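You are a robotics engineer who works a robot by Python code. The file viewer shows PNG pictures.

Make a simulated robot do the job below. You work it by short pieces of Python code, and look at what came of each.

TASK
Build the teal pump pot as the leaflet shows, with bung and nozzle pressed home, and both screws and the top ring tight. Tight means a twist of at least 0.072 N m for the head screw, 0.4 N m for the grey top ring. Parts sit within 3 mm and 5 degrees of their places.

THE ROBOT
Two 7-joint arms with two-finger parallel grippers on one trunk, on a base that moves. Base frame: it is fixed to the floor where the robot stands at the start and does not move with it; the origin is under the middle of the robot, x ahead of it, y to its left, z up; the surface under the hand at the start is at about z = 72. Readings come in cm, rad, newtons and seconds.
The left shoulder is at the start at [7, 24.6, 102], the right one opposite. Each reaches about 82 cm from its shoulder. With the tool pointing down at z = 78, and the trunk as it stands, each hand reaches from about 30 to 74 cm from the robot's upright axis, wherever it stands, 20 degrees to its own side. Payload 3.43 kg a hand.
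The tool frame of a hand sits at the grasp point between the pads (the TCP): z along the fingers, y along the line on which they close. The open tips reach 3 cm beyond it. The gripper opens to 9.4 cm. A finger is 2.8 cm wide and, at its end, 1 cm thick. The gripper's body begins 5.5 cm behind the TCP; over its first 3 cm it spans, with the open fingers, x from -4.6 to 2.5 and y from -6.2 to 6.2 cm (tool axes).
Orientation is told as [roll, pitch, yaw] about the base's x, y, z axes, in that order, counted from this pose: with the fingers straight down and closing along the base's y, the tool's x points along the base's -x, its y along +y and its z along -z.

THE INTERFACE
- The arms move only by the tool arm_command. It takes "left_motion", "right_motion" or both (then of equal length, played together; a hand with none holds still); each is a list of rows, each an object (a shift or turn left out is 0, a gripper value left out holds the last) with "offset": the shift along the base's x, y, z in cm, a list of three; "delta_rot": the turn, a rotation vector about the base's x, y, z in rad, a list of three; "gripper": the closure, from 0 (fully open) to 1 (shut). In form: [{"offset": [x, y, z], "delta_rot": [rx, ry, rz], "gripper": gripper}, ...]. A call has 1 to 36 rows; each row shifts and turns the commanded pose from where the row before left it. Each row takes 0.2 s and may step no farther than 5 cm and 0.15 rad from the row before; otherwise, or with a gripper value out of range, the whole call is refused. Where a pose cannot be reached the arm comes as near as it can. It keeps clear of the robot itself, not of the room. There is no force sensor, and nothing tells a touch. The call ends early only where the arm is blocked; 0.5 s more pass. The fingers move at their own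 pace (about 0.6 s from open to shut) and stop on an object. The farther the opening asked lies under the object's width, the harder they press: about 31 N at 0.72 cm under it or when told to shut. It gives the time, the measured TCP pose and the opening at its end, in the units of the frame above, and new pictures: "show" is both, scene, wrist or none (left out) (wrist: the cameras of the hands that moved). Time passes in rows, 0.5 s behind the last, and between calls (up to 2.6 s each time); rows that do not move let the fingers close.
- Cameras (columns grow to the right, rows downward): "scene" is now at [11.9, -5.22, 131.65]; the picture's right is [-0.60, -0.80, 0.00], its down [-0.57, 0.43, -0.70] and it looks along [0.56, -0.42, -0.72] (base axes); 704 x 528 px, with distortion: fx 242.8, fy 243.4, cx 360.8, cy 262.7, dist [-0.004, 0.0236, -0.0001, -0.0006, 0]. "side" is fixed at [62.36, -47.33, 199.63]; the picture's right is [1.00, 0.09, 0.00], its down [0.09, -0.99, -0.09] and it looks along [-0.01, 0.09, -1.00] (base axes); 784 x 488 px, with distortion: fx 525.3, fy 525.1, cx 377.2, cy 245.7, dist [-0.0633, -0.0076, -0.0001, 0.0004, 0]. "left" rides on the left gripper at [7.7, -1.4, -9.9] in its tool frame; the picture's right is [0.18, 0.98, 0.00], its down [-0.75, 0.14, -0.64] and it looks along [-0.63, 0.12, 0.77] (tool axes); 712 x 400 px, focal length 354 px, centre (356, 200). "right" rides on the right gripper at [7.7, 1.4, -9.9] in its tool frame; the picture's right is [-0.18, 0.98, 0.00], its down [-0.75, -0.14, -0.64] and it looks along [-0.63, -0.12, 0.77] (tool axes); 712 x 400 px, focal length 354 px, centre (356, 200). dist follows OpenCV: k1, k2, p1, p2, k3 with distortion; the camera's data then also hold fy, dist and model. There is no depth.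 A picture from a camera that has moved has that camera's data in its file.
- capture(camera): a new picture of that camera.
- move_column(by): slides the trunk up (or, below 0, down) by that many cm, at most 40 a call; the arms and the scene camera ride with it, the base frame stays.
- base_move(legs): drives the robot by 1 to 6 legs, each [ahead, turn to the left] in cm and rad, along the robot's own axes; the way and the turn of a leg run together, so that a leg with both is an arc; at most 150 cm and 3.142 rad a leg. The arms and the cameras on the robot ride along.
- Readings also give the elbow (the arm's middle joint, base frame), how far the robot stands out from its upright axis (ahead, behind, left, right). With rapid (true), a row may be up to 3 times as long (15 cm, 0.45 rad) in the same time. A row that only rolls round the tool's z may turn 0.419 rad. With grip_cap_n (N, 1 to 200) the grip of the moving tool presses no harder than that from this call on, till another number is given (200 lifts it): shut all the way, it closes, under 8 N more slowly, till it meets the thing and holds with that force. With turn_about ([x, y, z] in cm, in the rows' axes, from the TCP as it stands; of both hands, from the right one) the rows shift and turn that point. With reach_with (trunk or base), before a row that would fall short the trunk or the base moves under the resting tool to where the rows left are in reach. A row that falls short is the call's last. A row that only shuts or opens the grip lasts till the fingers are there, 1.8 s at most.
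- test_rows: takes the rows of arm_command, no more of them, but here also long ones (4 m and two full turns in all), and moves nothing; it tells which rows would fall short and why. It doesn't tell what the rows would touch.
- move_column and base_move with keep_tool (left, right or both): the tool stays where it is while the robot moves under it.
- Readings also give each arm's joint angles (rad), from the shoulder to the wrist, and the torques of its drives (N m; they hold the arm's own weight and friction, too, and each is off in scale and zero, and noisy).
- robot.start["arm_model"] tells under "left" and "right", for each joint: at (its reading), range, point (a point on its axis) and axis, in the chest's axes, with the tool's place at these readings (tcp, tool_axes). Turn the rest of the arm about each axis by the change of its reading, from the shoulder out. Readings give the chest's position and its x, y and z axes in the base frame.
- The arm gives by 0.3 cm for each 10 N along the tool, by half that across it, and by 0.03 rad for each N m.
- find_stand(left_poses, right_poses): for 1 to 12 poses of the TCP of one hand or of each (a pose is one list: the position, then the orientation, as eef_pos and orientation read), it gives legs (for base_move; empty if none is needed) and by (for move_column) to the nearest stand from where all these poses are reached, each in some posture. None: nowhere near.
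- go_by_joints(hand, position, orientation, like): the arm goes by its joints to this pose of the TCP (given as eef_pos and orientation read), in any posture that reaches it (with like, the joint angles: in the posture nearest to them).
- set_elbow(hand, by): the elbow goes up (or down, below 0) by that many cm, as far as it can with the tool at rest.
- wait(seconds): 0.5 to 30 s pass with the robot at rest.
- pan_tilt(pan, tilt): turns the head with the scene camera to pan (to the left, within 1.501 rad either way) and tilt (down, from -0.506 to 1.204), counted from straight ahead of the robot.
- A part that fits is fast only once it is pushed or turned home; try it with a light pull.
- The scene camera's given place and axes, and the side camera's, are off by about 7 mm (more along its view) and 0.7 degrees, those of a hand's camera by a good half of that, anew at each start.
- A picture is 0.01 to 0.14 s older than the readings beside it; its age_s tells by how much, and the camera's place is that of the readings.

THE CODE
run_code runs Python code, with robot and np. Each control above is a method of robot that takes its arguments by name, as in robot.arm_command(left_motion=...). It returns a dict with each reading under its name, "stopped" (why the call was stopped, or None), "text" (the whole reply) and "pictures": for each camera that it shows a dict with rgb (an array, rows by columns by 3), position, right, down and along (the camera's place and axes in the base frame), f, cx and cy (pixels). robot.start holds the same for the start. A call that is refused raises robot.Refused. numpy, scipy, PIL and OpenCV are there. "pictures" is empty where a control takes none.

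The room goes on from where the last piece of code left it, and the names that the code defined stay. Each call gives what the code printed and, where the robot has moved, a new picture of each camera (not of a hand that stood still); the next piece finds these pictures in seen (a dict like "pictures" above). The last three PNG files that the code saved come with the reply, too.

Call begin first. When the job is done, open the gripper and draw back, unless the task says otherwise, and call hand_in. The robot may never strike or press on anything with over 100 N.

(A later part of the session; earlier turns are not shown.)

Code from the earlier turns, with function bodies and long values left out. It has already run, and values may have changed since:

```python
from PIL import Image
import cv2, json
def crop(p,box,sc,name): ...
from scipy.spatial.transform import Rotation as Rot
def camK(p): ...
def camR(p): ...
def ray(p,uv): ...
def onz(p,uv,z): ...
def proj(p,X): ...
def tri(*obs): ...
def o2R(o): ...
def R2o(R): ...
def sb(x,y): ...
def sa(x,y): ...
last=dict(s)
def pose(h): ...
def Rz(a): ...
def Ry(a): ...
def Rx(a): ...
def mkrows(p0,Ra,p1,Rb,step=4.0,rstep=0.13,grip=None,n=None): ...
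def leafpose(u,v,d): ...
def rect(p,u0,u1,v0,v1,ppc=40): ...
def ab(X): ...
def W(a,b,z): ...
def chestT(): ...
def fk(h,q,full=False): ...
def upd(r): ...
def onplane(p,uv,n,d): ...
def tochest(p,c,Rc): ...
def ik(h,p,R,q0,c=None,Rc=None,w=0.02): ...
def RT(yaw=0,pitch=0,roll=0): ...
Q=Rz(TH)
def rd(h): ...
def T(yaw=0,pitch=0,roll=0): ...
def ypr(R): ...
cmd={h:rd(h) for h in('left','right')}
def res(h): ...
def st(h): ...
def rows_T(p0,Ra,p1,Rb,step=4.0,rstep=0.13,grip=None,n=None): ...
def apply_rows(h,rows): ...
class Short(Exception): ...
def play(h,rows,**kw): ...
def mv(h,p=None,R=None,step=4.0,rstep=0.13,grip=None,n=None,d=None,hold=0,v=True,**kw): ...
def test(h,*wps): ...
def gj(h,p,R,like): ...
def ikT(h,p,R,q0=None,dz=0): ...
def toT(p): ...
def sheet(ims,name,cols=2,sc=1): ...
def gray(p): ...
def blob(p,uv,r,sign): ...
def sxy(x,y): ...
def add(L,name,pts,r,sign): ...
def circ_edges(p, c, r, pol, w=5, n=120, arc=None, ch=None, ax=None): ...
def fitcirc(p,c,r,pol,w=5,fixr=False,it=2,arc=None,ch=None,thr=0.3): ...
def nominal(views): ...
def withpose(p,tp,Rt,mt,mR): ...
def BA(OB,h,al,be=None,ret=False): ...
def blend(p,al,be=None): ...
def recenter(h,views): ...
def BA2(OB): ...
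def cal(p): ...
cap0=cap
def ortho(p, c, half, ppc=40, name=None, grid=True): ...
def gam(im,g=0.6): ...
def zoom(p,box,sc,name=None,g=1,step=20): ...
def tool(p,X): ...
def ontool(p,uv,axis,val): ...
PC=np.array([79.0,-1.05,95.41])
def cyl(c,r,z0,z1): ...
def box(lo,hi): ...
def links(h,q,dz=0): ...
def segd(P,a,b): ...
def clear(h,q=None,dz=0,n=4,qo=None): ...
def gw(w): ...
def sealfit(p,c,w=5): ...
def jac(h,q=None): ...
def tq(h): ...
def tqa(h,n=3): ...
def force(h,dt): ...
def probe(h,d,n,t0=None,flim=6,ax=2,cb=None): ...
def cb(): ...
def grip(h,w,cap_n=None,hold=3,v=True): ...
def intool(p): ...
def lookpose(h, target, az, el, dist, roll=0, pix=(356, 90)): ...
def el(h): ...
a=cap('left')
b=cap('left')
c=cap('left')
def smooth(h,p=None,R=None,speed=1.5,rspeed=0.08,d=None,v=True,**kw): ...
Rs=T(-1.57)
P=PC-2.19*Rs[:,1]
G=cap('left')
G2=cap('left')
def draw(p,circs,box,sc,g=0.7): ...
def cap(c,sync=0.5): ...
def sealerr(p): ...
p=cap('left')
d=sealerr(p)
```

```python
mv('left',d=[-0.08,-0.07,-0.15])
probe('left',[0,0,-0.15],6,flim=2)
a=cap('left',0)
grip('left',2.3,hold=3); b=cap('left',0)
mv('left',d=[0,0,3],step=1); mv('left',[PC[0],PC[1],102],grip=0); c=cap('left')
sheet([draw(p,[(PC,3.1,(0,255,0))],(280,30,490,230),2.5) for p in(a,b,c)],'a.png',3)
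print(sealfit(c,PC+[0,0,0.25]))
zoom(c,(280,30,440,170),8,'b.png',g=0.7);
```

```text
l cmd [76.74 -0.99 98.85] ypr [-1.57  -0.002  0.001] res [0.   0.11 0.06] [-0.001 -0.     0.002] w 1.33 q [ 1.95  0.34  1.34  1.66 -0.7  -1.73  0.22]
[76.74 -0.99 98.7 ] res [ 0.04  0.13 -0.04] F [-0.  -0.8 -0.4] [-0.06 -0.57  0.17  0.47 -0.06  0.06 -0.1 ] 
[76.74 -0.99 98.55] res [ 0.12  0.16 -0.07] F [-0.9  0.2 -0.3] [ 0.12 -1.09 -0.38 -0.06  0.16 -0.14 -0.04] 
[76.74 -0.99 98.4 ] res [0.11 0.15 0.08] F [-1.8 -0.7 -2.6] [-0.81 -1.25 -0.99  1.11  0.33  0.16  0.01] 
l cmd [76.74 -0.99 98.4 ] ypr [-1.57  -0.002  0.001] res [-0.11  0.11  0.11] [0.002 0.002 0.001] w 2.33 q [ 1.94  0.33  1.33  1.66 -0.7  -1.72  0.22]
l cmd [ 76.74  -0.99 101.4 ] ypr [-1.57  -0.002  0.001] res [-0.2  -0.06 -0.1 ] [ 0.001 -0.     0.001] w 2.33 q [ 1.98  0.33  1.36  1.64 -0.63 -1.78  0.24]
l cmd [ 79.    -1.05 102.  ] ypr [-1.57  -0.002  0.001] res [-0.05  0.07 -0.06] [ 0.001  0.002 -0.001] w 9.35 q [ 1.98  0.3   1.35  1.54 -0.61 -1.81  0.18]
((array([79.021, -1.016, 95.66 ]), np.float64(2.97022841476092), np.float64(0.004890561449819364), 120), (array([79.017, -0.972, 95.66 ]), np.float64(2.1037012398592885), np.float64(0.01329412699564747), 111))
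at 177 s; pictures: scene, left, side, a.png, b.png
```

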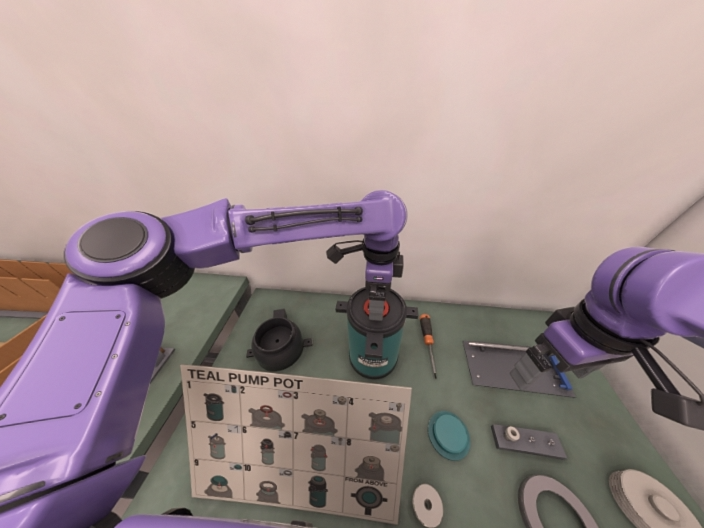

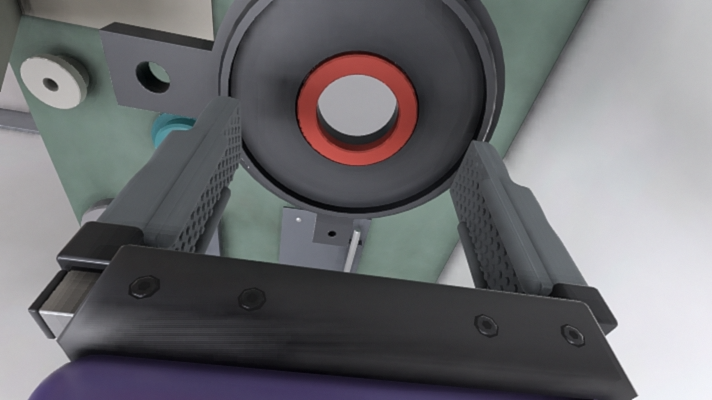

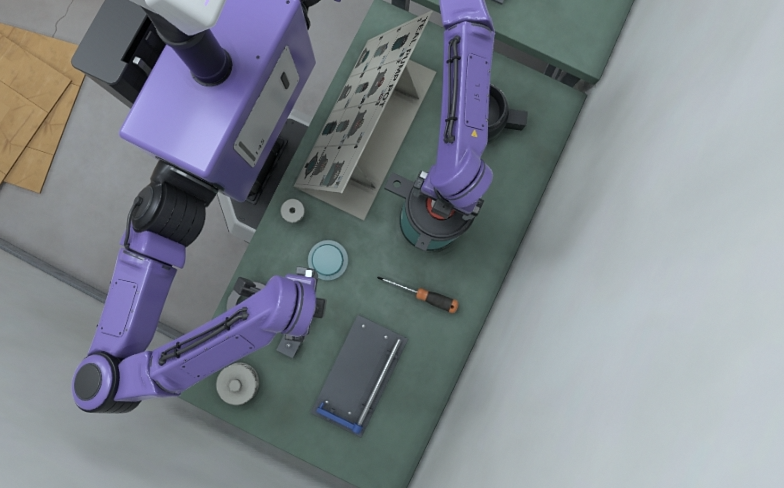

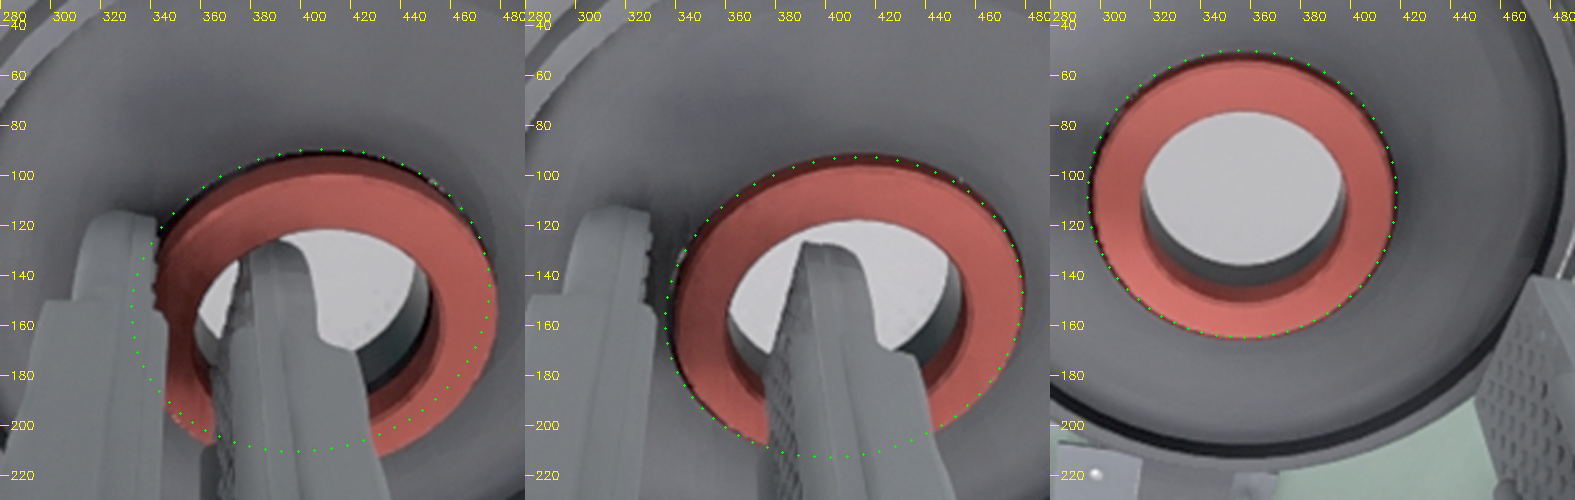

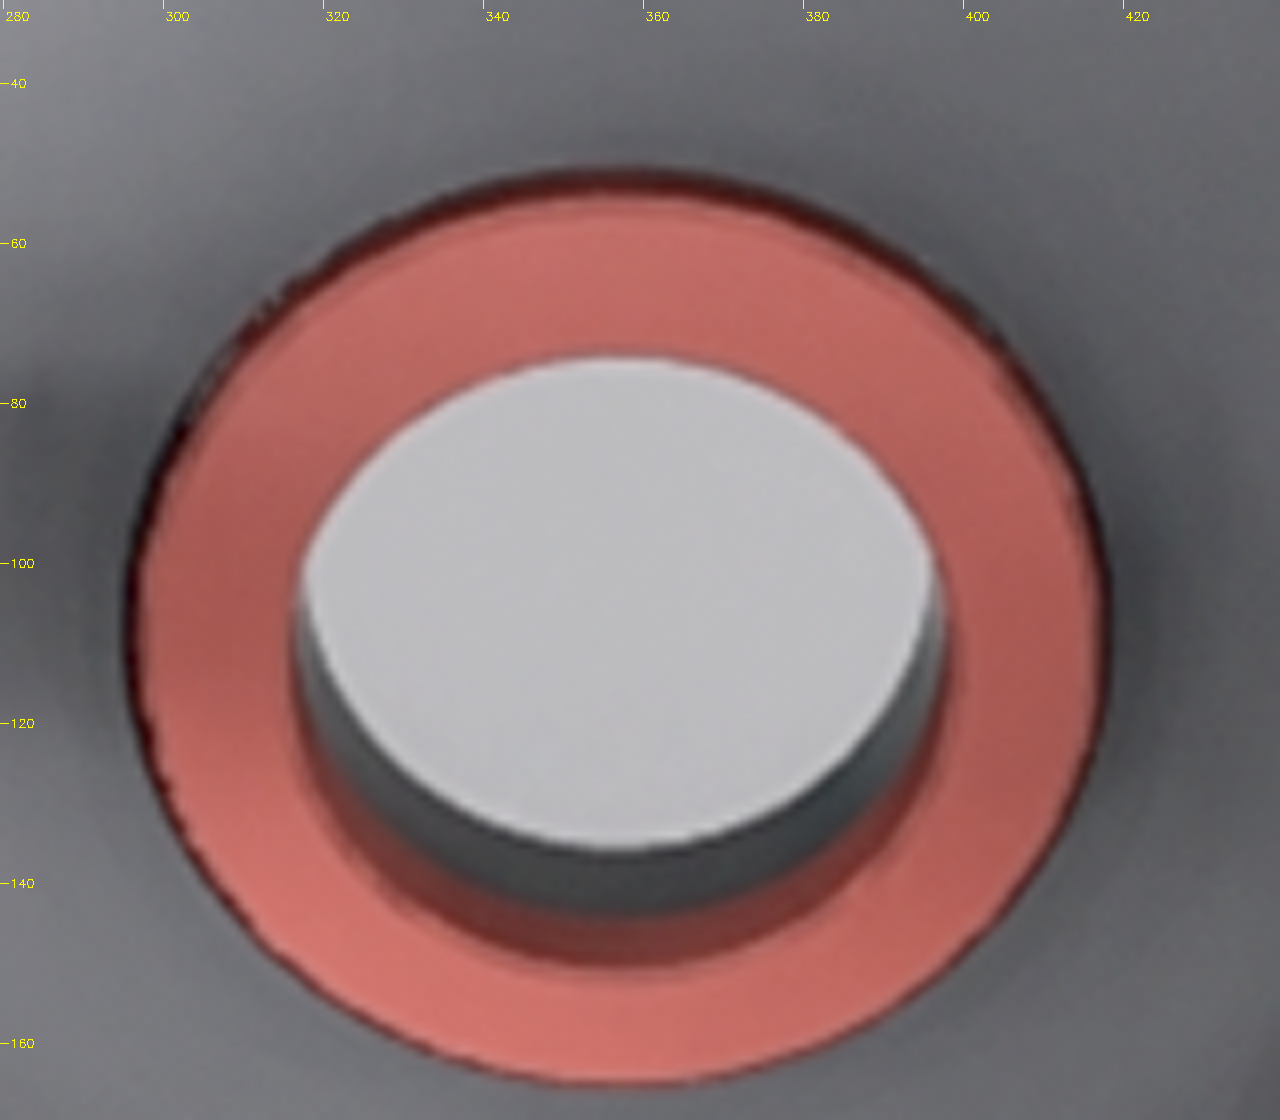

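```python
mv('left',[76,20,104],T(-0.6))
def column(by,keep=None):
    kw={} if keep is None else {'keep_tool':keep}
    upd(robot.move_column(by=by,**kw))
    for h in cmd: cmd[h]=rd(h); cap(h,0.6); st(h)
    print('chest',ab(last['chest position']))
column(13)
def chestpts():
    c=ab(last['chest position']); return box(c+[-10,-16.5,-18],c+[13,16.5,10])[::2]
def clearc(h,q=None):
    if q is None:q=last[h+'_joint angles']
    P=chestpts(); return [(k,round(segd(P,a,b)-r,1)) for k,(a,b,r) in links(h,q).items() if k!='upper' and segd(P,a,b)-r<6]
for p,R in[([55,-24,96],T(1.57)),([49,-15,88],T(1.57)),([48.2,-13.3,77],T(1.57))]:
    q,e,E=ikT('right',p,R); print(q,e,E,clear('right',q),clearc('right',q))
print(test('right',([55,-24,96],T(1.57)),([49,-15,88],T(1.57)),([48.2,-13.3,77],T(1.57))))
```

```text
l cmd [ 76.  20. 104.] ypr [-0.6  0.   0. ] res [ 0.    0.14 -0.05] [-0.003  0.003  0.001] w 9.35 q [ 2.3   0.92  1.06  1.94 -0.56 -1.84  0.88]
l cmd [ 75.97  20.15 116.9 ] ypr [-0.601  0.003 -0.002] res [-0.01  0.01  0.03] [-0.    -0.001  0.   ] w 9.35 q [ 2.29  0.92  1.07  1.93 -0.56 -1.84  0.88]
r cmd [ 63.99 -29.96 117.09] ypr [ 0.297  0.005 -0.   ] res [-0.01  0.02  0.04] [ 0.     0.001 -0.   ] w 9.42 q [ 2.28  1.45  1.26  2.37 -0.42 -2.25  1.44]
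chest [ 30.29  -1.28 124.35]
[ 1.279  1.311  1.425  2.493 -1.301 -1.734  0.166] 4.257726665498241 [ 46.898 -53.151 120.983] [(10.8, 'upper', 'rwall'), (11.3, 'conn', 'leaf'), (12.0, 'fore', 'rwall'), (13.3, 'hand', 'leaf')] []
[ 1.247  0.797  1.023  2.493 -1.819 -1.617  0.762] 1.8279743398852912 [ 57.616 -44.873 115.874] [(4.4, 'rail', 'leaf'), (5.8, 'conn', 'leaf'), (6.6, 'hand', 'leaf'), (7.9, 'wrist', 'leaf')] [('fore', np.float64(2.6)), ('wrist', np.float64(1.4)), ('hand', np.float64(3.4))]
[ 1.129  0.616  0.832  2.234 -2.175 -1.358  0.809] 8.010886511476939e-05 [ 58.869 -40.877 111.908] [(2.5, 'conn', 'leaf'), (2.5, 'rail', 'leaf'), (3.7, 'hand', 'leaf'), (5.0, 'wrist', 'leaf')] [('wrist', np.float64(5.9))]
right hand would fall short: row 2, 3, 4, 5, 6 (row 2: joint 4 at its end (1 is at the shoulder); short by 5.8 cm and 0.314 rad; another posture of the arm reaches the last pose; with reach_with the robot looks for a place from which the rows are in reach)
at 182 s; pictures: scene, right, left, side
```

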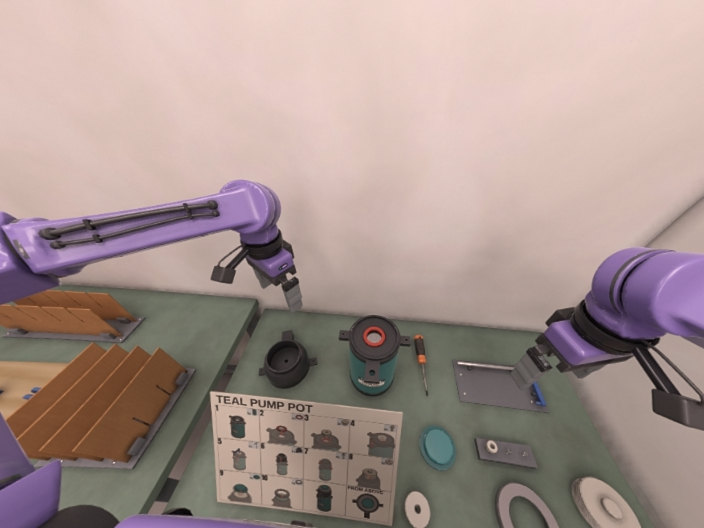

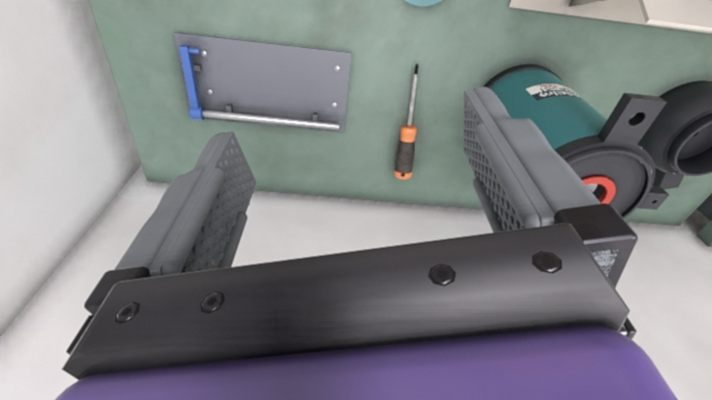

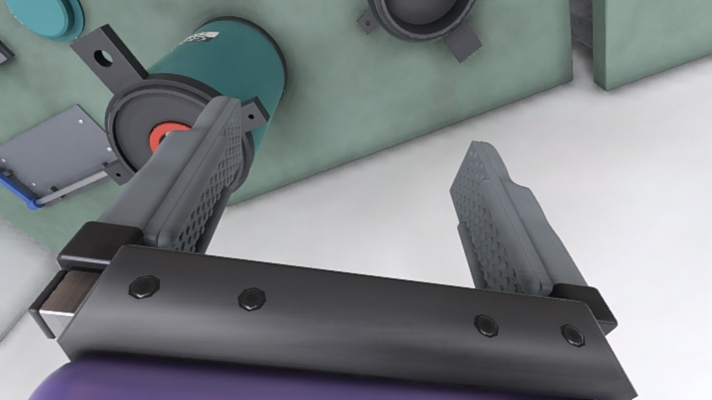

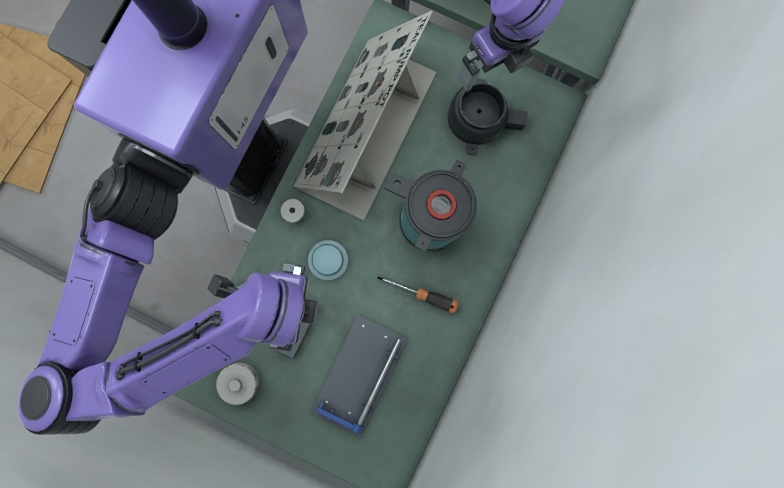

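```python
mv('right',[68,-30,108],T(0.8)); mv('right',[66,-28,86],T(1.57)); print(clear('right'),el('right'))
pp,RR=lookpose('right',[48.2,-13.3,74],2.2,0.45,24); print(pp,ypr(RR)); q,e,E=ikT('right',pp,RR); print(q,e,E,clear('right',q),clearc('right',q))
print(test('right',(pp,RR),([49,-15,84],T(1.57)),([48.2,-13.3,77],T(1.57))))
```

```text
r cmd [ 68. -30. 108.] ypr [0.8 0.  0. ] res [-0.   -0.06 -0.08] [ 0.001  0.003 -0.001] w 9.42 q [ 2.05  1.4   1.16  2.3  -0.86 -1.9   0.7 ]
r cmd [ 66. -28.  86.] ypr [1.57 0.   0.  ] res [ 0.02 -0.25 -0.18] [0.005 0.004 0.002] w 9.42 q [ 1.62  1.19  0.89  2.17 -1.61 -1.23 -0.16]
[(12.0, 'upper', 'rwall'), (13.2, 'fore', 'rwall'), (15.9, 'conn', 'leaf'), (16.1, 'wrist', 'leaf')] [ 50.3 -51.6 122.8]
[ 54.054 -20.053  81.774] [ 2.232 -0.731  0.036]
[ 1.173  1.178  1.077  2.042 -0.987 -0.993 -1.49 ] 7.647035351895938e-05 [ 49.108 -51.7   117.47 ] [(9.6, 'cam', 'table'), (11.8, 'rail', 'leaf'), (12.1, 'conn', 'leaf'), (12.3, 'upper', 'rwall')] []
every row is in reach
at 185 s; pictures: scene, right, side
```

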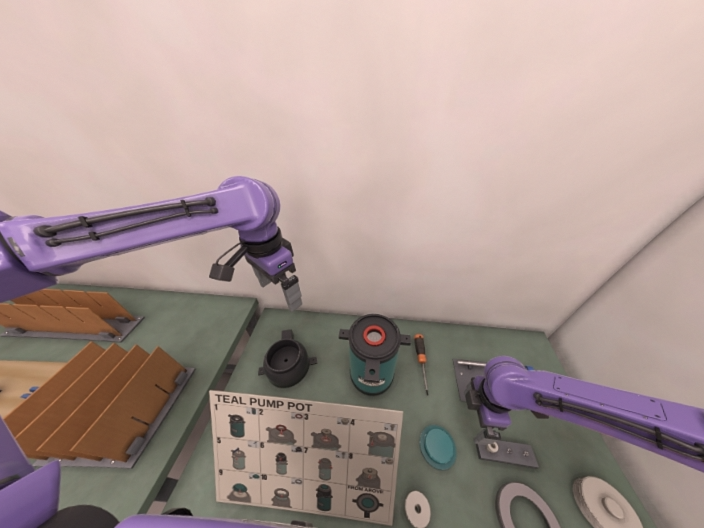

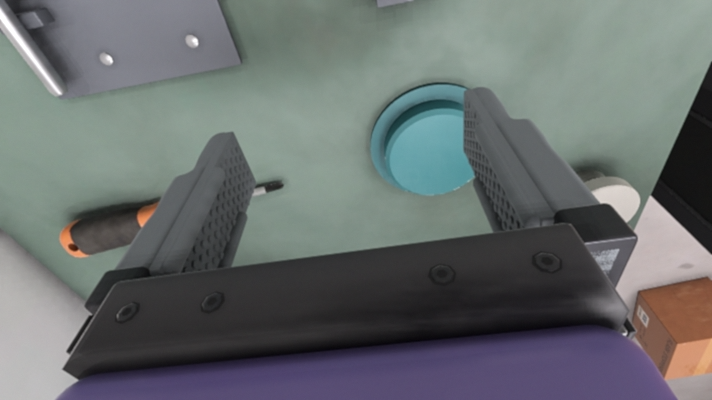

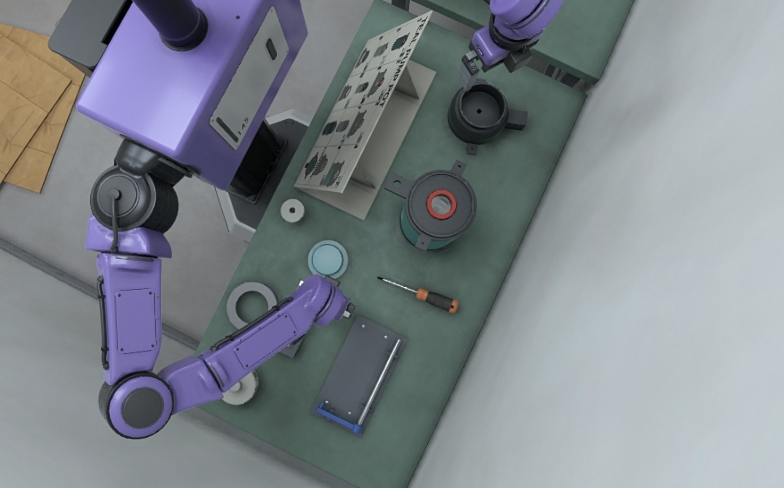

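```python
mv('right',pp+[0,0,1],RR); B1=cap('right')
mv('right',[49,-15,83],T(1.57)); B2=cap('right'); print(clear('right'),clearc('right'))
sheet([zoom(B1,(290,20,420,140),6),zoom(B2,(290,20,430,160),5.5)],'a.png')
```

```text
r cmd [ 54.05 -20.05  82.77] ypr [ 2.232 -0.731  0.036] res [ 0.1  -0.04  0.03] [0.005 0.003 0.001] w 9.42 q [ 1.3   1.17  0.96  2.06 -0.95 -0.96 -1.51]
r cmd [ 49. -15.  83.] ypr [1.57 0.   0.  ] res [-0.04  0.03 -0.21] [ 0.005 -0.    -0.001] w 9.42 q [ 1.22  0.79  0.9   2.44 -2.06 -1.48  0.76]
[(4.9, 'rail', 'leaf'), (5.4, 'conn', 'leaf'), (6.6, 'hand', 'leaf'), (7.9, 'wrist', 'leaf')] [('fore', np.float64(2.7)), ('wrist', np.float64(1.6)), ('hand', np.float64(3.6))]
at 189 s; pictures: scene, right, side, a.png
```

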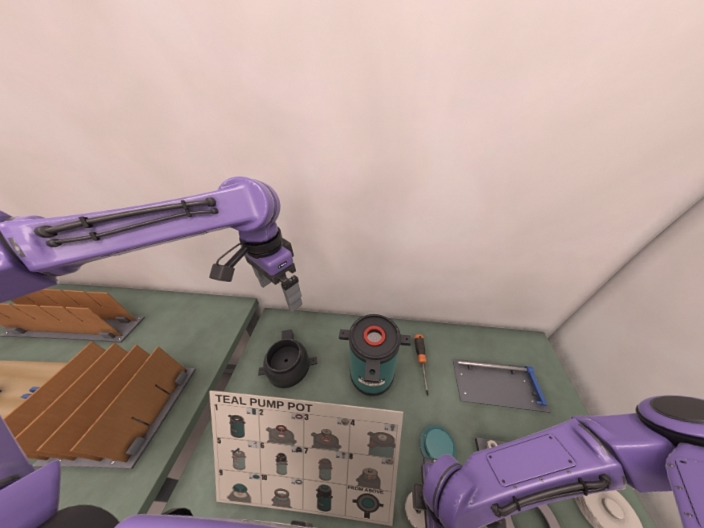

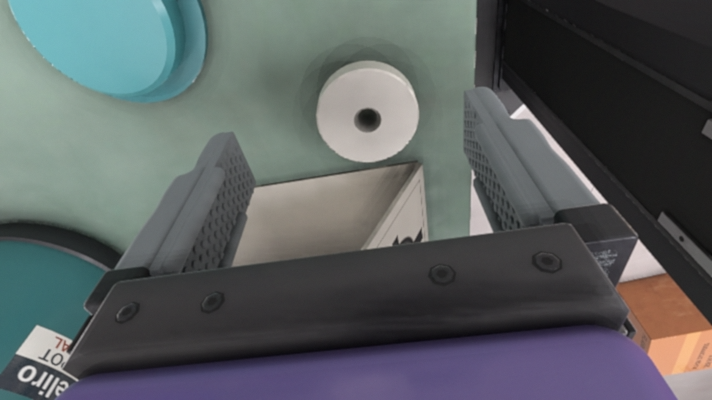

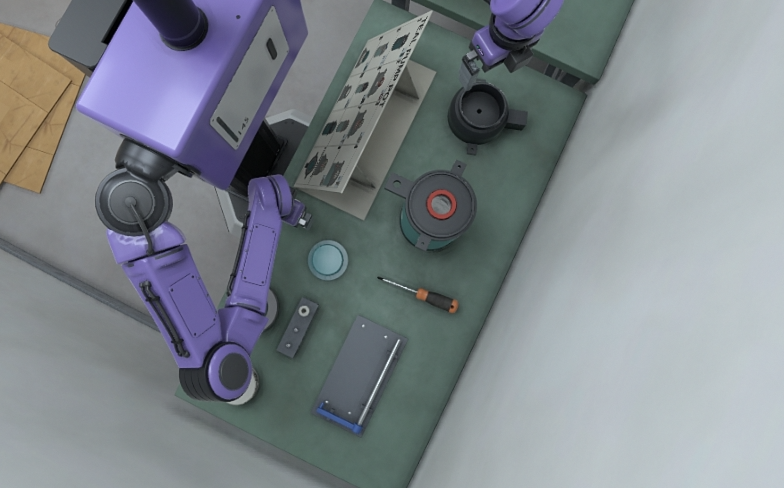

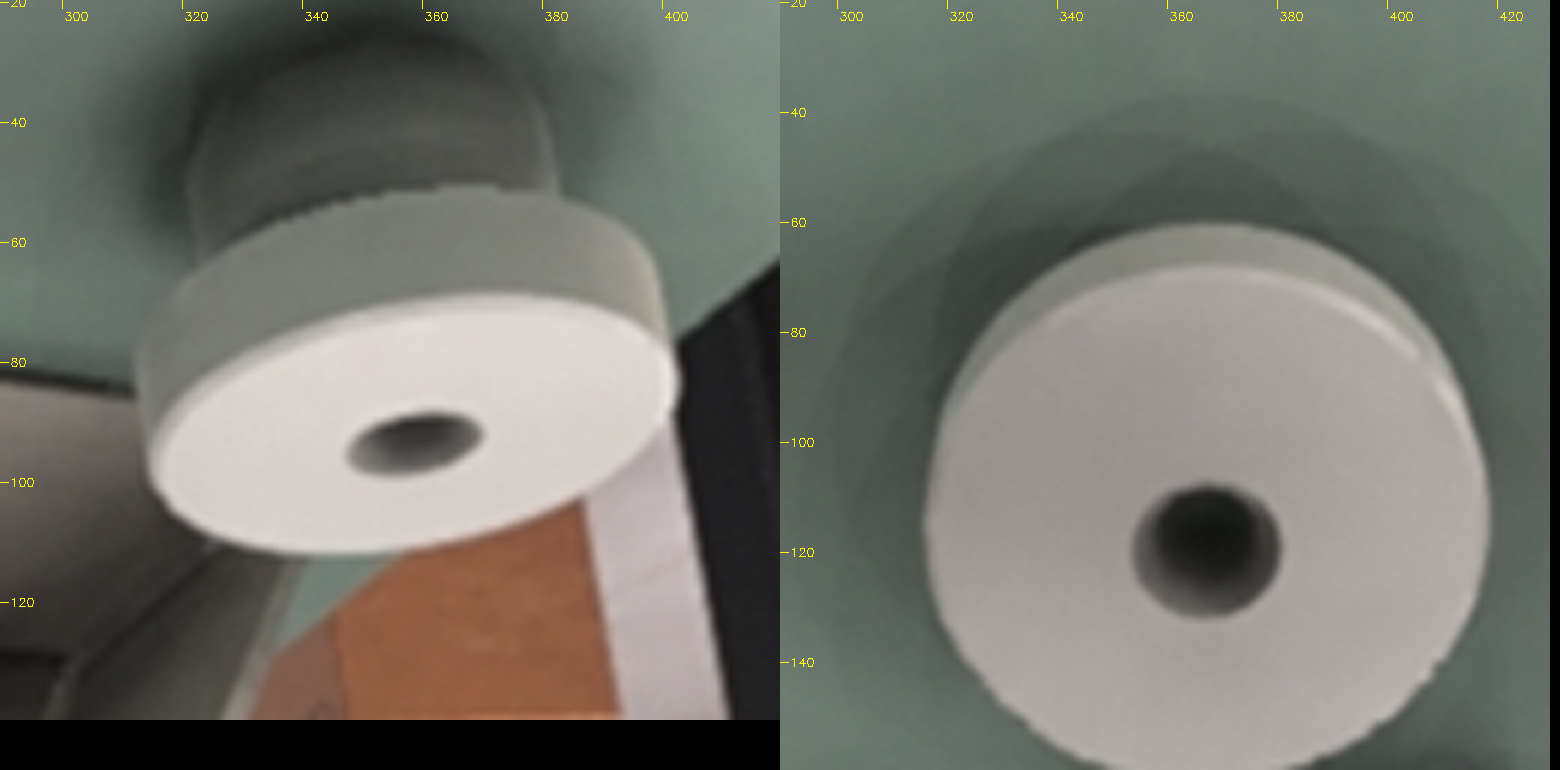

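```python
BU,e=tri((B1,(358.7,93.7)),(B2,(367,119.7))); print(BU,e)
ob=[]
for p in(B1,B2):
    c,r,e,n=fitcirc(p,BU,0.73,1,w=4); print(c,r,e,n); ob.append((p,proj(p,c)))
    print(fitcirc(p,BU,2.8,-1,w=4))
BU,e=tri(*ob); print(BU,e)
def hz(p,uv,c,r):
    # height of the near point of a vertical cylinder (centre c, radius r) seen at uv
    v=ray(p,uv); o=p['position']; a=v[:2]@v[:2]; b=2*v[:2]@(o-c)[:2]; cc=(o-c)[:2]@(o-c)[:2]-r*r
    t=(-b-np.sqrt(b*b-4*a*cc))/(2*a); return (o+t*v)[2]
print('flange bottom',hz(B1,(354,51.5),BU,2.85),'barb',hz(B1,(351,44),BU,2.0),'bottom',hz(B1,(350,25),BU,1.85))
mv('right',[BU[0],BU[1],80.5],T(1.57),grip=gw(8)); p=cap('right'); c,r,e,n=fitcirc(p,BU,0.73,1,w=4); print(c,r,e,n)
```

```text
[ 48.353 -13.567  75.511] [array([-0.5,  0.3]), array([ 0.3, -0.6])]
[ 48.357 -13.607  75.511] 0.7076001712001709 0.011926887682022325 120
(array([ 48.419, -13.723,  75.511]), np.float64(2.8529765234953), np.float64(0.021786258853255358), 113)
[ 48.373 -13.505  75.511] 0.7272447557317573 0.011567516911211051 120
(array([ 48.359, -13.569,  75.511]), np.float64(2.8032991760097237), np.float64(0.0064039233636097315), 107)
[ 48.348 -13.535  75.5  ] [array([-0.5,  0.4]), array([ 0.4, -0.6])]
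flange bottom 74.26413732714855 barb 73.24813950715944 bottom 71.91577284818713
r cmd [ 48.35 -13.53  80.5 ] ypr [1.57 0.   0.  ] res [-0.19  0.   -0.16] [ 0.002 -0.    -0.001] w 7.99 q [ 1.15  0.69  0.89  2.36 -2.1  -1.46  0.81]
[ 48.424 -13.507  75.5  ] 0.7383374077939001 0.005411329758581551 120
at 190 s; pictures: scene, right, side
```

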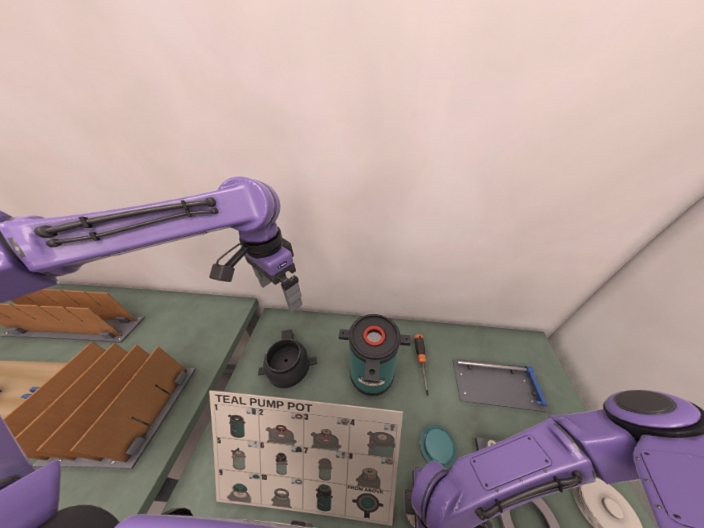

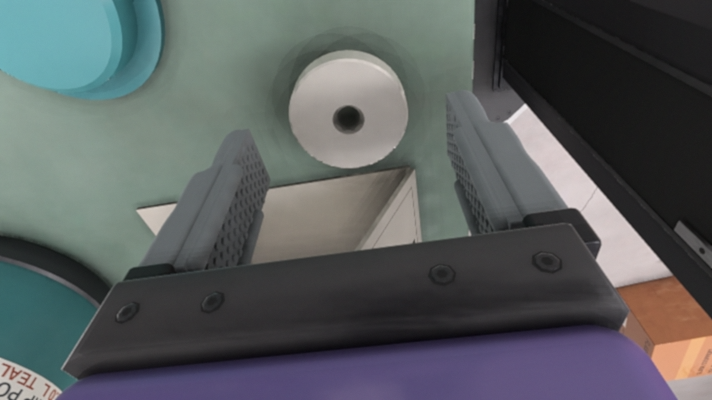

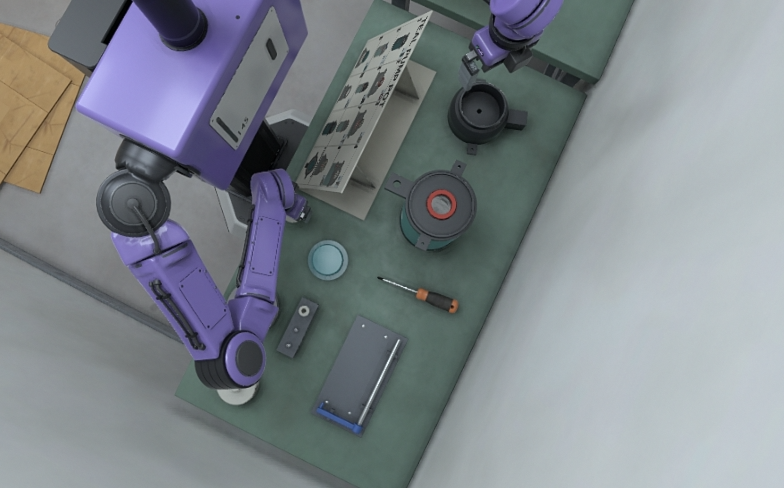

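```python
mv('right',[48.42,-13.52,77.1],T(1.57),step=1.2); print(clear('right'))
grip('right',0,20,hold=5); a=cap('right')
smooth('right',d=[0,0,4],speed=1.2); b=cap('right')
for p in(a,b): print(fitcirc(intool(p),[0,0,-1.55],0.73,1,w=5),fitcirc(intool(p),[0,0,-1.55],2.8,-1,w=5))
smooth('right',[66,-24,84],speed=2.5)
smooth('right',[70,-24,106],T(1.2),speed=2.5)
smooth('right',[79,-1.05,103],T(1.2),speed=2.5); print(clear('right'),el('right'))
G=cap('right'); print(fitcirc(intool(G),[0,0,-1.55],0.73,1,w=5))
```

```text
r cmd [ 48.42 -13.52  77.1 ] ypr [1.57 0.   0.  ] res [-0.1   0.17  0.02] [ 0.002 -0.    -0.001] w 7.99 q [ 1.09  0.66  0.88  2.26 -2.17 -1.4   0.78]
[(2.5, 'conn', 'leaf'), (2.6, 'rail', 'leaf'), (3.8, 'hand', 'leaf'), (5.0, 'wrist', 'leaf')]
r cmd [ 48.42 -13.52  77.1 ] ypr [1.57 0.   0.  ] res [-0.06  0.2   0.05] [-0.003  0.001  0.001] w 5.47 q [ 1.1   0.66  0.88  2.25 -2.16 -1.4   0.78]
r cmd [ 48.42 -13.51  81.14] ypr [1.57  0.001 0.   ] res [0.02 0.17 0.06] [-0.002  0.001  0.001] w 5.47 q [ 1.17  0.7   0.9   2.38 -2.07 -1.49  0.81]
(array([-0.125, -0.008, -1.55 ]), np.float64(0.7336298908356844), np.float64(0.007294986252480595), 117) (array([-0.197,  0.009, -1.55 ]), np.float64(2.7671868086918194), np.float64(0.006461235656635811), 89)
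(array([-0.127, -0.004, -1.55 ]), np.float64(0.7380732662707307), np.float64(0.007837952610267096), 114) (array([-0.187,  0.023, -1.55 ]), np.float64(2.7741016208101654), np.float64(0.01204924708853472), 77)
r cmd [ 66. -24.  84.] ypr [1.57  0.002 0.001] res [-0.15  0.02 -0.01] [-0.001  0.     0.001] w 5.47 q [ 1.47  1.04  0.98  2.13 -1.67 -1.23 -0.  ]
r cmd [ 70. -24. 106.] ypr [1.2 0.  0. ] res [-0.07 -0.02 -0.15] [ 0.002  0.    -0.001] w 5.47 q [ 1.98  1.15  1.17  2.24 -0.92 -1.74  0.38]
r cmd [ 79.    -1.05 103.  ] ypr [1.2 0.  0. ] res [-0.15  0.02 -0.12] [-0.001  0.001 -0.002] w 5.47 q [ 1.78  0.27  1.27  1.57 -0.89 -1.59  0.51]
[(10.1, 'wrist', 'o_rail'), (11.3, 'fore', 'o_rail'), (11.6, 'wrist', 'o_conn'), (12.1, 'hand', 'o_rail')] [ 65.7 -30.9 129.1]
(array([-0.136, -0.005, -1.55 ]), np.float64(0.7374876028949674), np.float64(0.007673555955457267), 120)
at 205 s; pictures: scene, right, side
```

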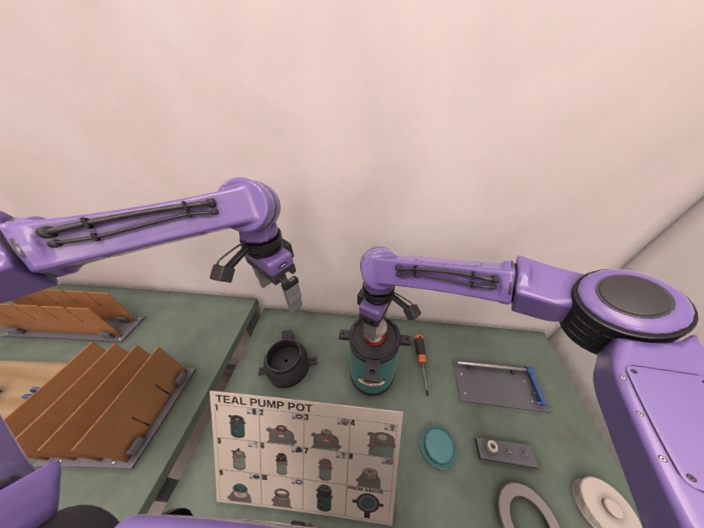

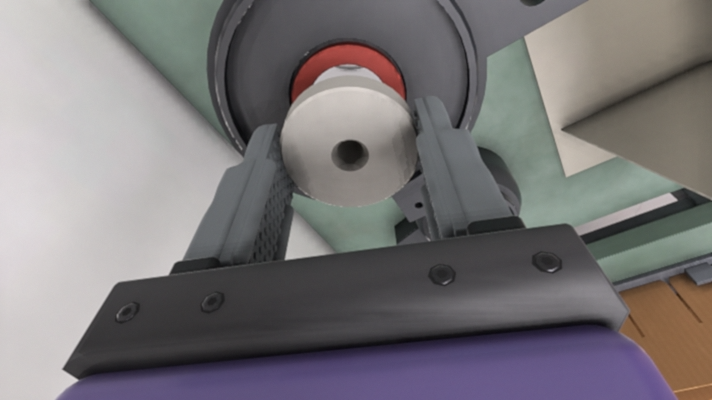

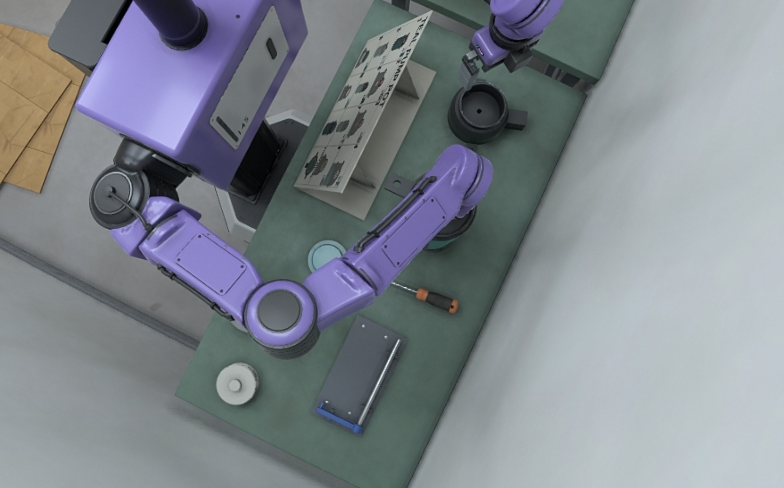

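```python
def side(p,c,hw,hh,ppc=80,g=0.7,tick=1.0):
    # picture on the upright plane through c that faces the camera; returns image and the plane's right axis
    c=np.array(c,float); d=c-p['position']; d[2]=0; d/=np.linalg.norm(d); r=np.array([d[1],-d[0],0])
    U,V=np.meshgrid((np.arange(int(2*hw*ppc))-hw*ppc)/ppc,-(np.arange(int(2*hh*ppc))-hh*ppc)/ppc)
    X=c+U[...,None]*r+V[...,None]*np.array([0,0,1.]); Xc=(X-p['position'])@camR(p)
    if 'dist' in p: u=proj(p,X.reshape(-1,3)).reshape(U.shape+(2,))
    else: u=p['f']*Xc[...,:2]/Xc[...,2:]+[p['cx'],p['cy']]
    u=u.astype('f4'); im=gam(cv2.remap(p['rgb'],u[...,0],u[...,1],cv2.INTER_CUBIC),g)
    if tick:
        for t in np.arange(-np.floor(hw/tick)*tick,hw,tick):
            x=int(round((t+hw)*ppc)); cv2.line(im,(x,0),(x,10),(255,255,0),1); cv2.line(im,(x,im.shape[0]-10),(x,im.shape[0]),(255,255,0),1); cv2.putText(im,'%g'%round(t,2),(x+2,22),0,.4,(255,255,0),1)
        for t in np.arange(np.ceil((c[2]-hh)/tick)*tick,c[2]+hh,tick):
            y=int(round((c[2]+hh-t)*ppc)); cv2.line(im,(0,y),(10,y),(255,255,0),1); cv2.line(im,(im.shape[1]-10,y),(im.shape[1],y),(255,255,0),1); cv2.putText(im,'%g'%round(t,2),(12,y+4),0,.4,(255,255,0),1)
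    return im
def hold_at(h,off,X,R,**kw): return mv(h,np.array(X,float)-R@np.array(off,float),R,**kw)
Rb=T(0.1); bo=[-0.0+0.13,0,5.1]   # intool x = -tool x
hold_at('right',bo,PC+[0,0,0.9],Rb,step=1)
pp,RR=lookpose('left',PC+[0,0,1],-1.47,0.22,25); q,e,E=ikT('left',pp,RR); print(pp,q,e,E,clear('left',q))
mv('left',pp+[0,8,2],RR); mv('left',pp,RR); print(clear('left'))
a=cap('left'); Image.fromarray(side(a,PC+[0,0,1.5],6,3.5,110)).save('a.png')
G=cap('right'); print(fitcirc(G,PC,3.1,1,w=4,arc=(2.2,4.2),fixr=True), G['tp']+G['tR']@bo)
```

```text
r cmd [ 79.13  -1.04 101.41] ypr [ 0.1  0.  -0. ] res [-0.06 -0.09 -0.04] [0.002 0.003 0.001] w 5.47 q [ 1.92  0.19  1.06  1.55 -0.79 -1.37  1.47]
[ 78.394  10.511 102.669] [ 1.434  1.083  1.434  1.869 -0.56  -0.894 -0.98 ] 9.186611578172815e-05 [ 53.404  47.544 121.449] [(5.6, 'fing', 'o_rail'), (7.3, 'fing', 'o_fing'), (7.4, 'conn', 'o_rail'), (8.6, 'rail', 'o_rail')]
l cmd [ 78.39  18.51 104.67] ypr [-1.514 -0.96  -0.025] res [-0.06 -0.1   0.07] [-0.005 -0.003  0.   ] w 9.35 q [ 1.62  1.25  1.28  1.84 -0.34 -1.08 -1.1 ]
l cmd [ 78.39  10.51 102.67] ypr [-1.514 -0.96  -0.025] res [ 0.01 -0.05 -0.05] [-0.003 -0.001  0.002] w 9.35 q [ 1.61  1.07  1.24  1.87 -0.45 -0.84 -1.07]
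[(5.6, 'fing', 'o_rail'), (7.3, 'fing', 'o_fing'), (7.4, 'conn', 'o_rail'), (8.7, 'rail', 'o_rail')]
(array([78.964, -1.027, 95.41 ]), 3.1, np.float64(0.008205105605416207), 120) [78.989 -1.085 96.294]
at 211 s; pictures: scene, right, left, side, a.png
```

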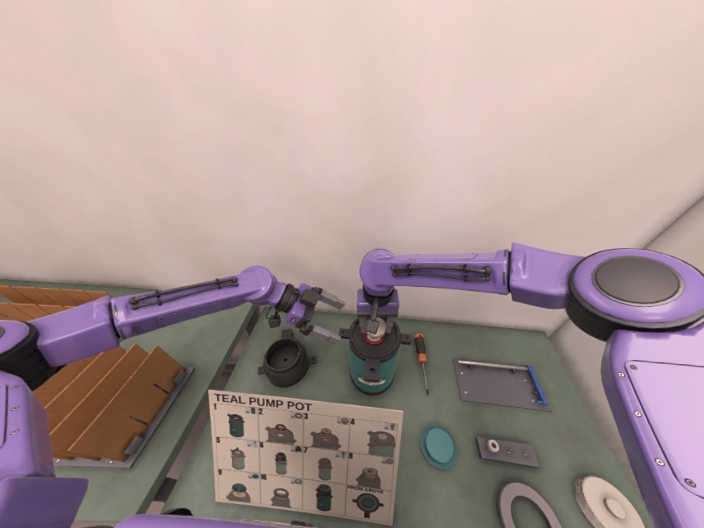

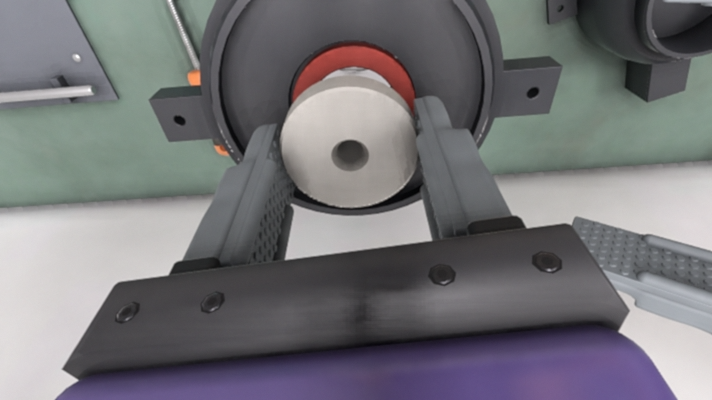

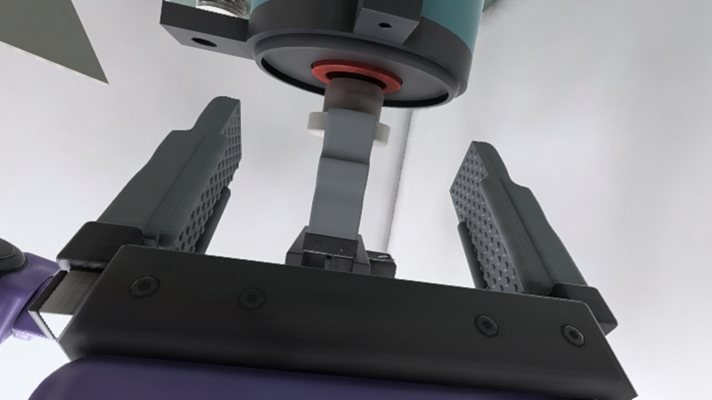

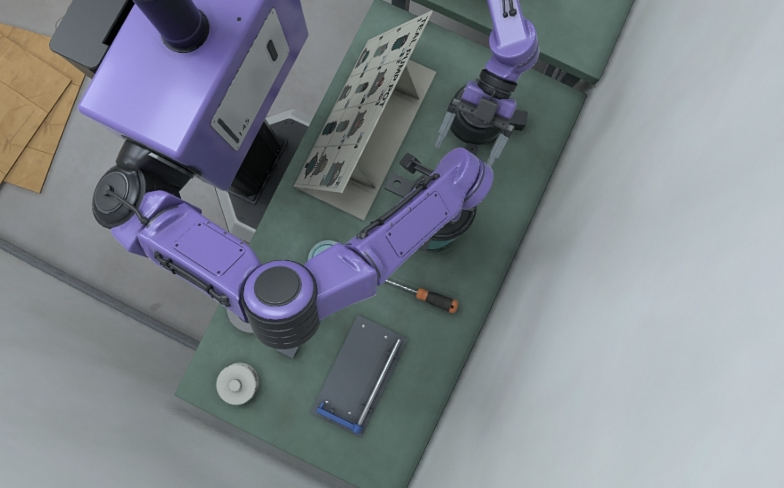

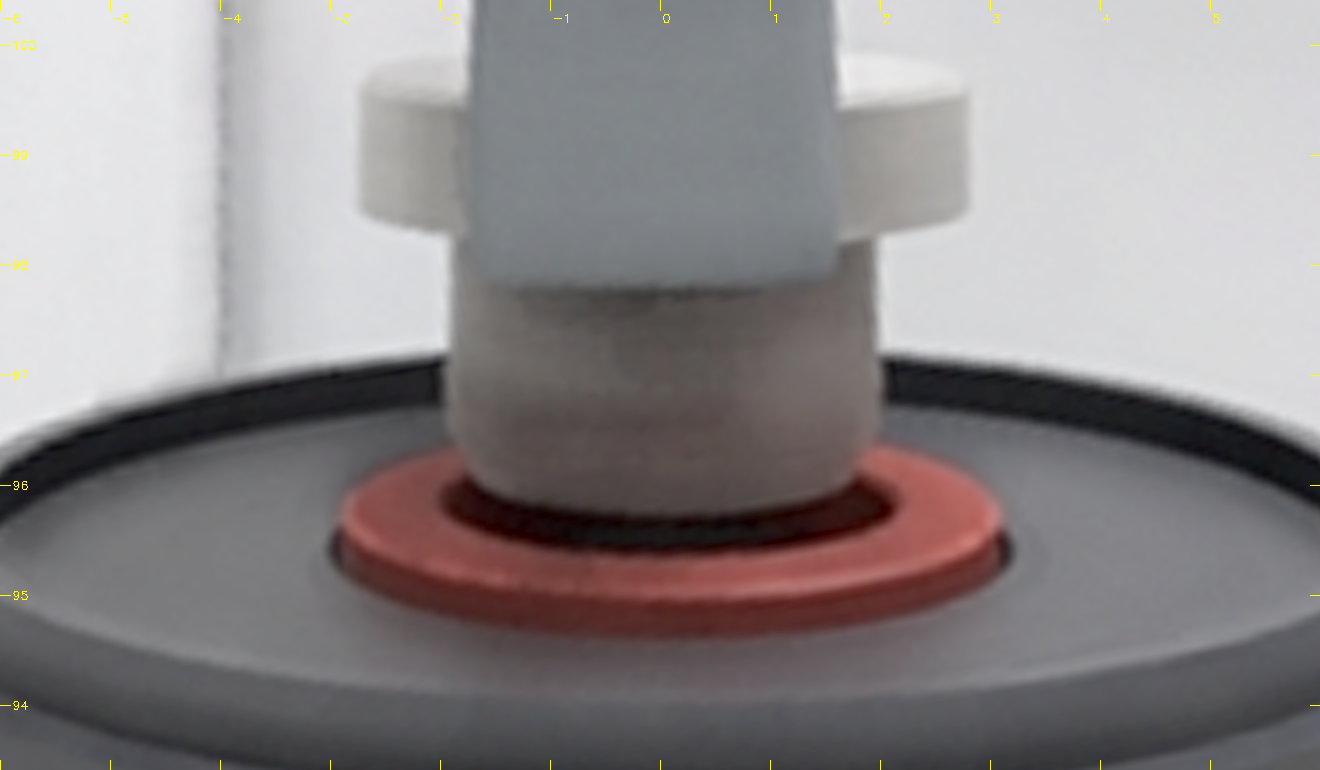

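```python
mv('right',d=[-0.03,0.04,-0.3]); t0=tqa('right',3).mean(0)
probe('right',[0,0,-0.25],11,t0=t0,flim=14)
a=cap('left'); Image.fromarray(side(a,PC+[0,0,1.5],6,3.5,110)).save('a.png')
```

```text
r cmd [ 79.1   -1.02 101.1 ] ypr [ 0.101  0.001 -0.   ] res [-0.04  0.04 -0.11] [0.002 0.002 0.002] w 5.47 q [ 1.93  0.19  1.06  1.55 -0.79 -1.37  1.47]
[ 79.1   -1.02 100.85] res [ 0.07 -0.02 -0.02] F [ 0.5  1.  -1.9] [-0.81 -0.71 -0.1  -0.07 -0.03  0.08 -0.01] 
[ 79.1   -1.02 100.6 ] res [ 0.04 -0.14 -0.02] F [ 0.6  0.7 -1.8] [-0.7  -0.56 -0.25 -0.18 -0.05  0.04 -0.  ] 
[ 79.1   -1.02 100.35] res [ 0.12 -0.03  0.02] F [ 0.8  1.  -1.8] [-0.7  -0.82 -0.1  -0.45 -0.06  0.03 -0.03] 
[ 79.1   -1.02 100.1 ] res [ 0.09 -0.06 -0.  ] F [ 0.7  1.  -1.6] [-0.64 -0.71  0.03 -0.29 -0.07  0.06 -0.02] 
[79.1  -1.02 99.85] res [ 0.08  0.03 -0.06] F [ 0.5  0.9 -1.9] [-0.71 -0.78 -0.22 -0.06 -0.05  0.06  0.01] 
[79.1  -1.02 99.6 ] res [ 0.18  0.02 -0.06] F [ 0.6  0.8 -1.6] [-0.59 -0.62 -0.09 -0.15 -0.07  0.05 -0.01] 
[79.1  -1.02 99.35] res [0.16 0.08 0.12] F [ 0.2  0.8 -1.3] [-0.44 -0.73 -0.09  0.13 -0.04  0.06 -0.02] 
[79.1  -1.02 99.1 ] res [ 0.05  0.05 -0.04] F [ 0.5  0.8 -1.8] [-0.55 -0.81 -0.34 -0.18 -0.04  0.04 -0.01] 
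[79.1  -1.02 98.85] res [ 0.02 -0.01  0.03] F [ 0.5  0.9 -1.9] [-0.63 -0.15 -0.24  0.33 -0.06  0.19 -0.02] 
[79.1  -1.02 98.6 ] res [ 0.01 -0.02  0.28] F [-2.1 -1.7 -7. ] [-3.23 -0.52 -2.99  1.58  0.28 -0.22  0.04] 
[79.1  -1.02 98.35] res [ 0.01 -0.02  0.52] F [ -0.4  -0.1 -12.2] [-5.09 -1.6  -3.85  1.5   0.04 -0.09 -0.  ]
at 219 s; pictures: scene, right, side, a.png
```

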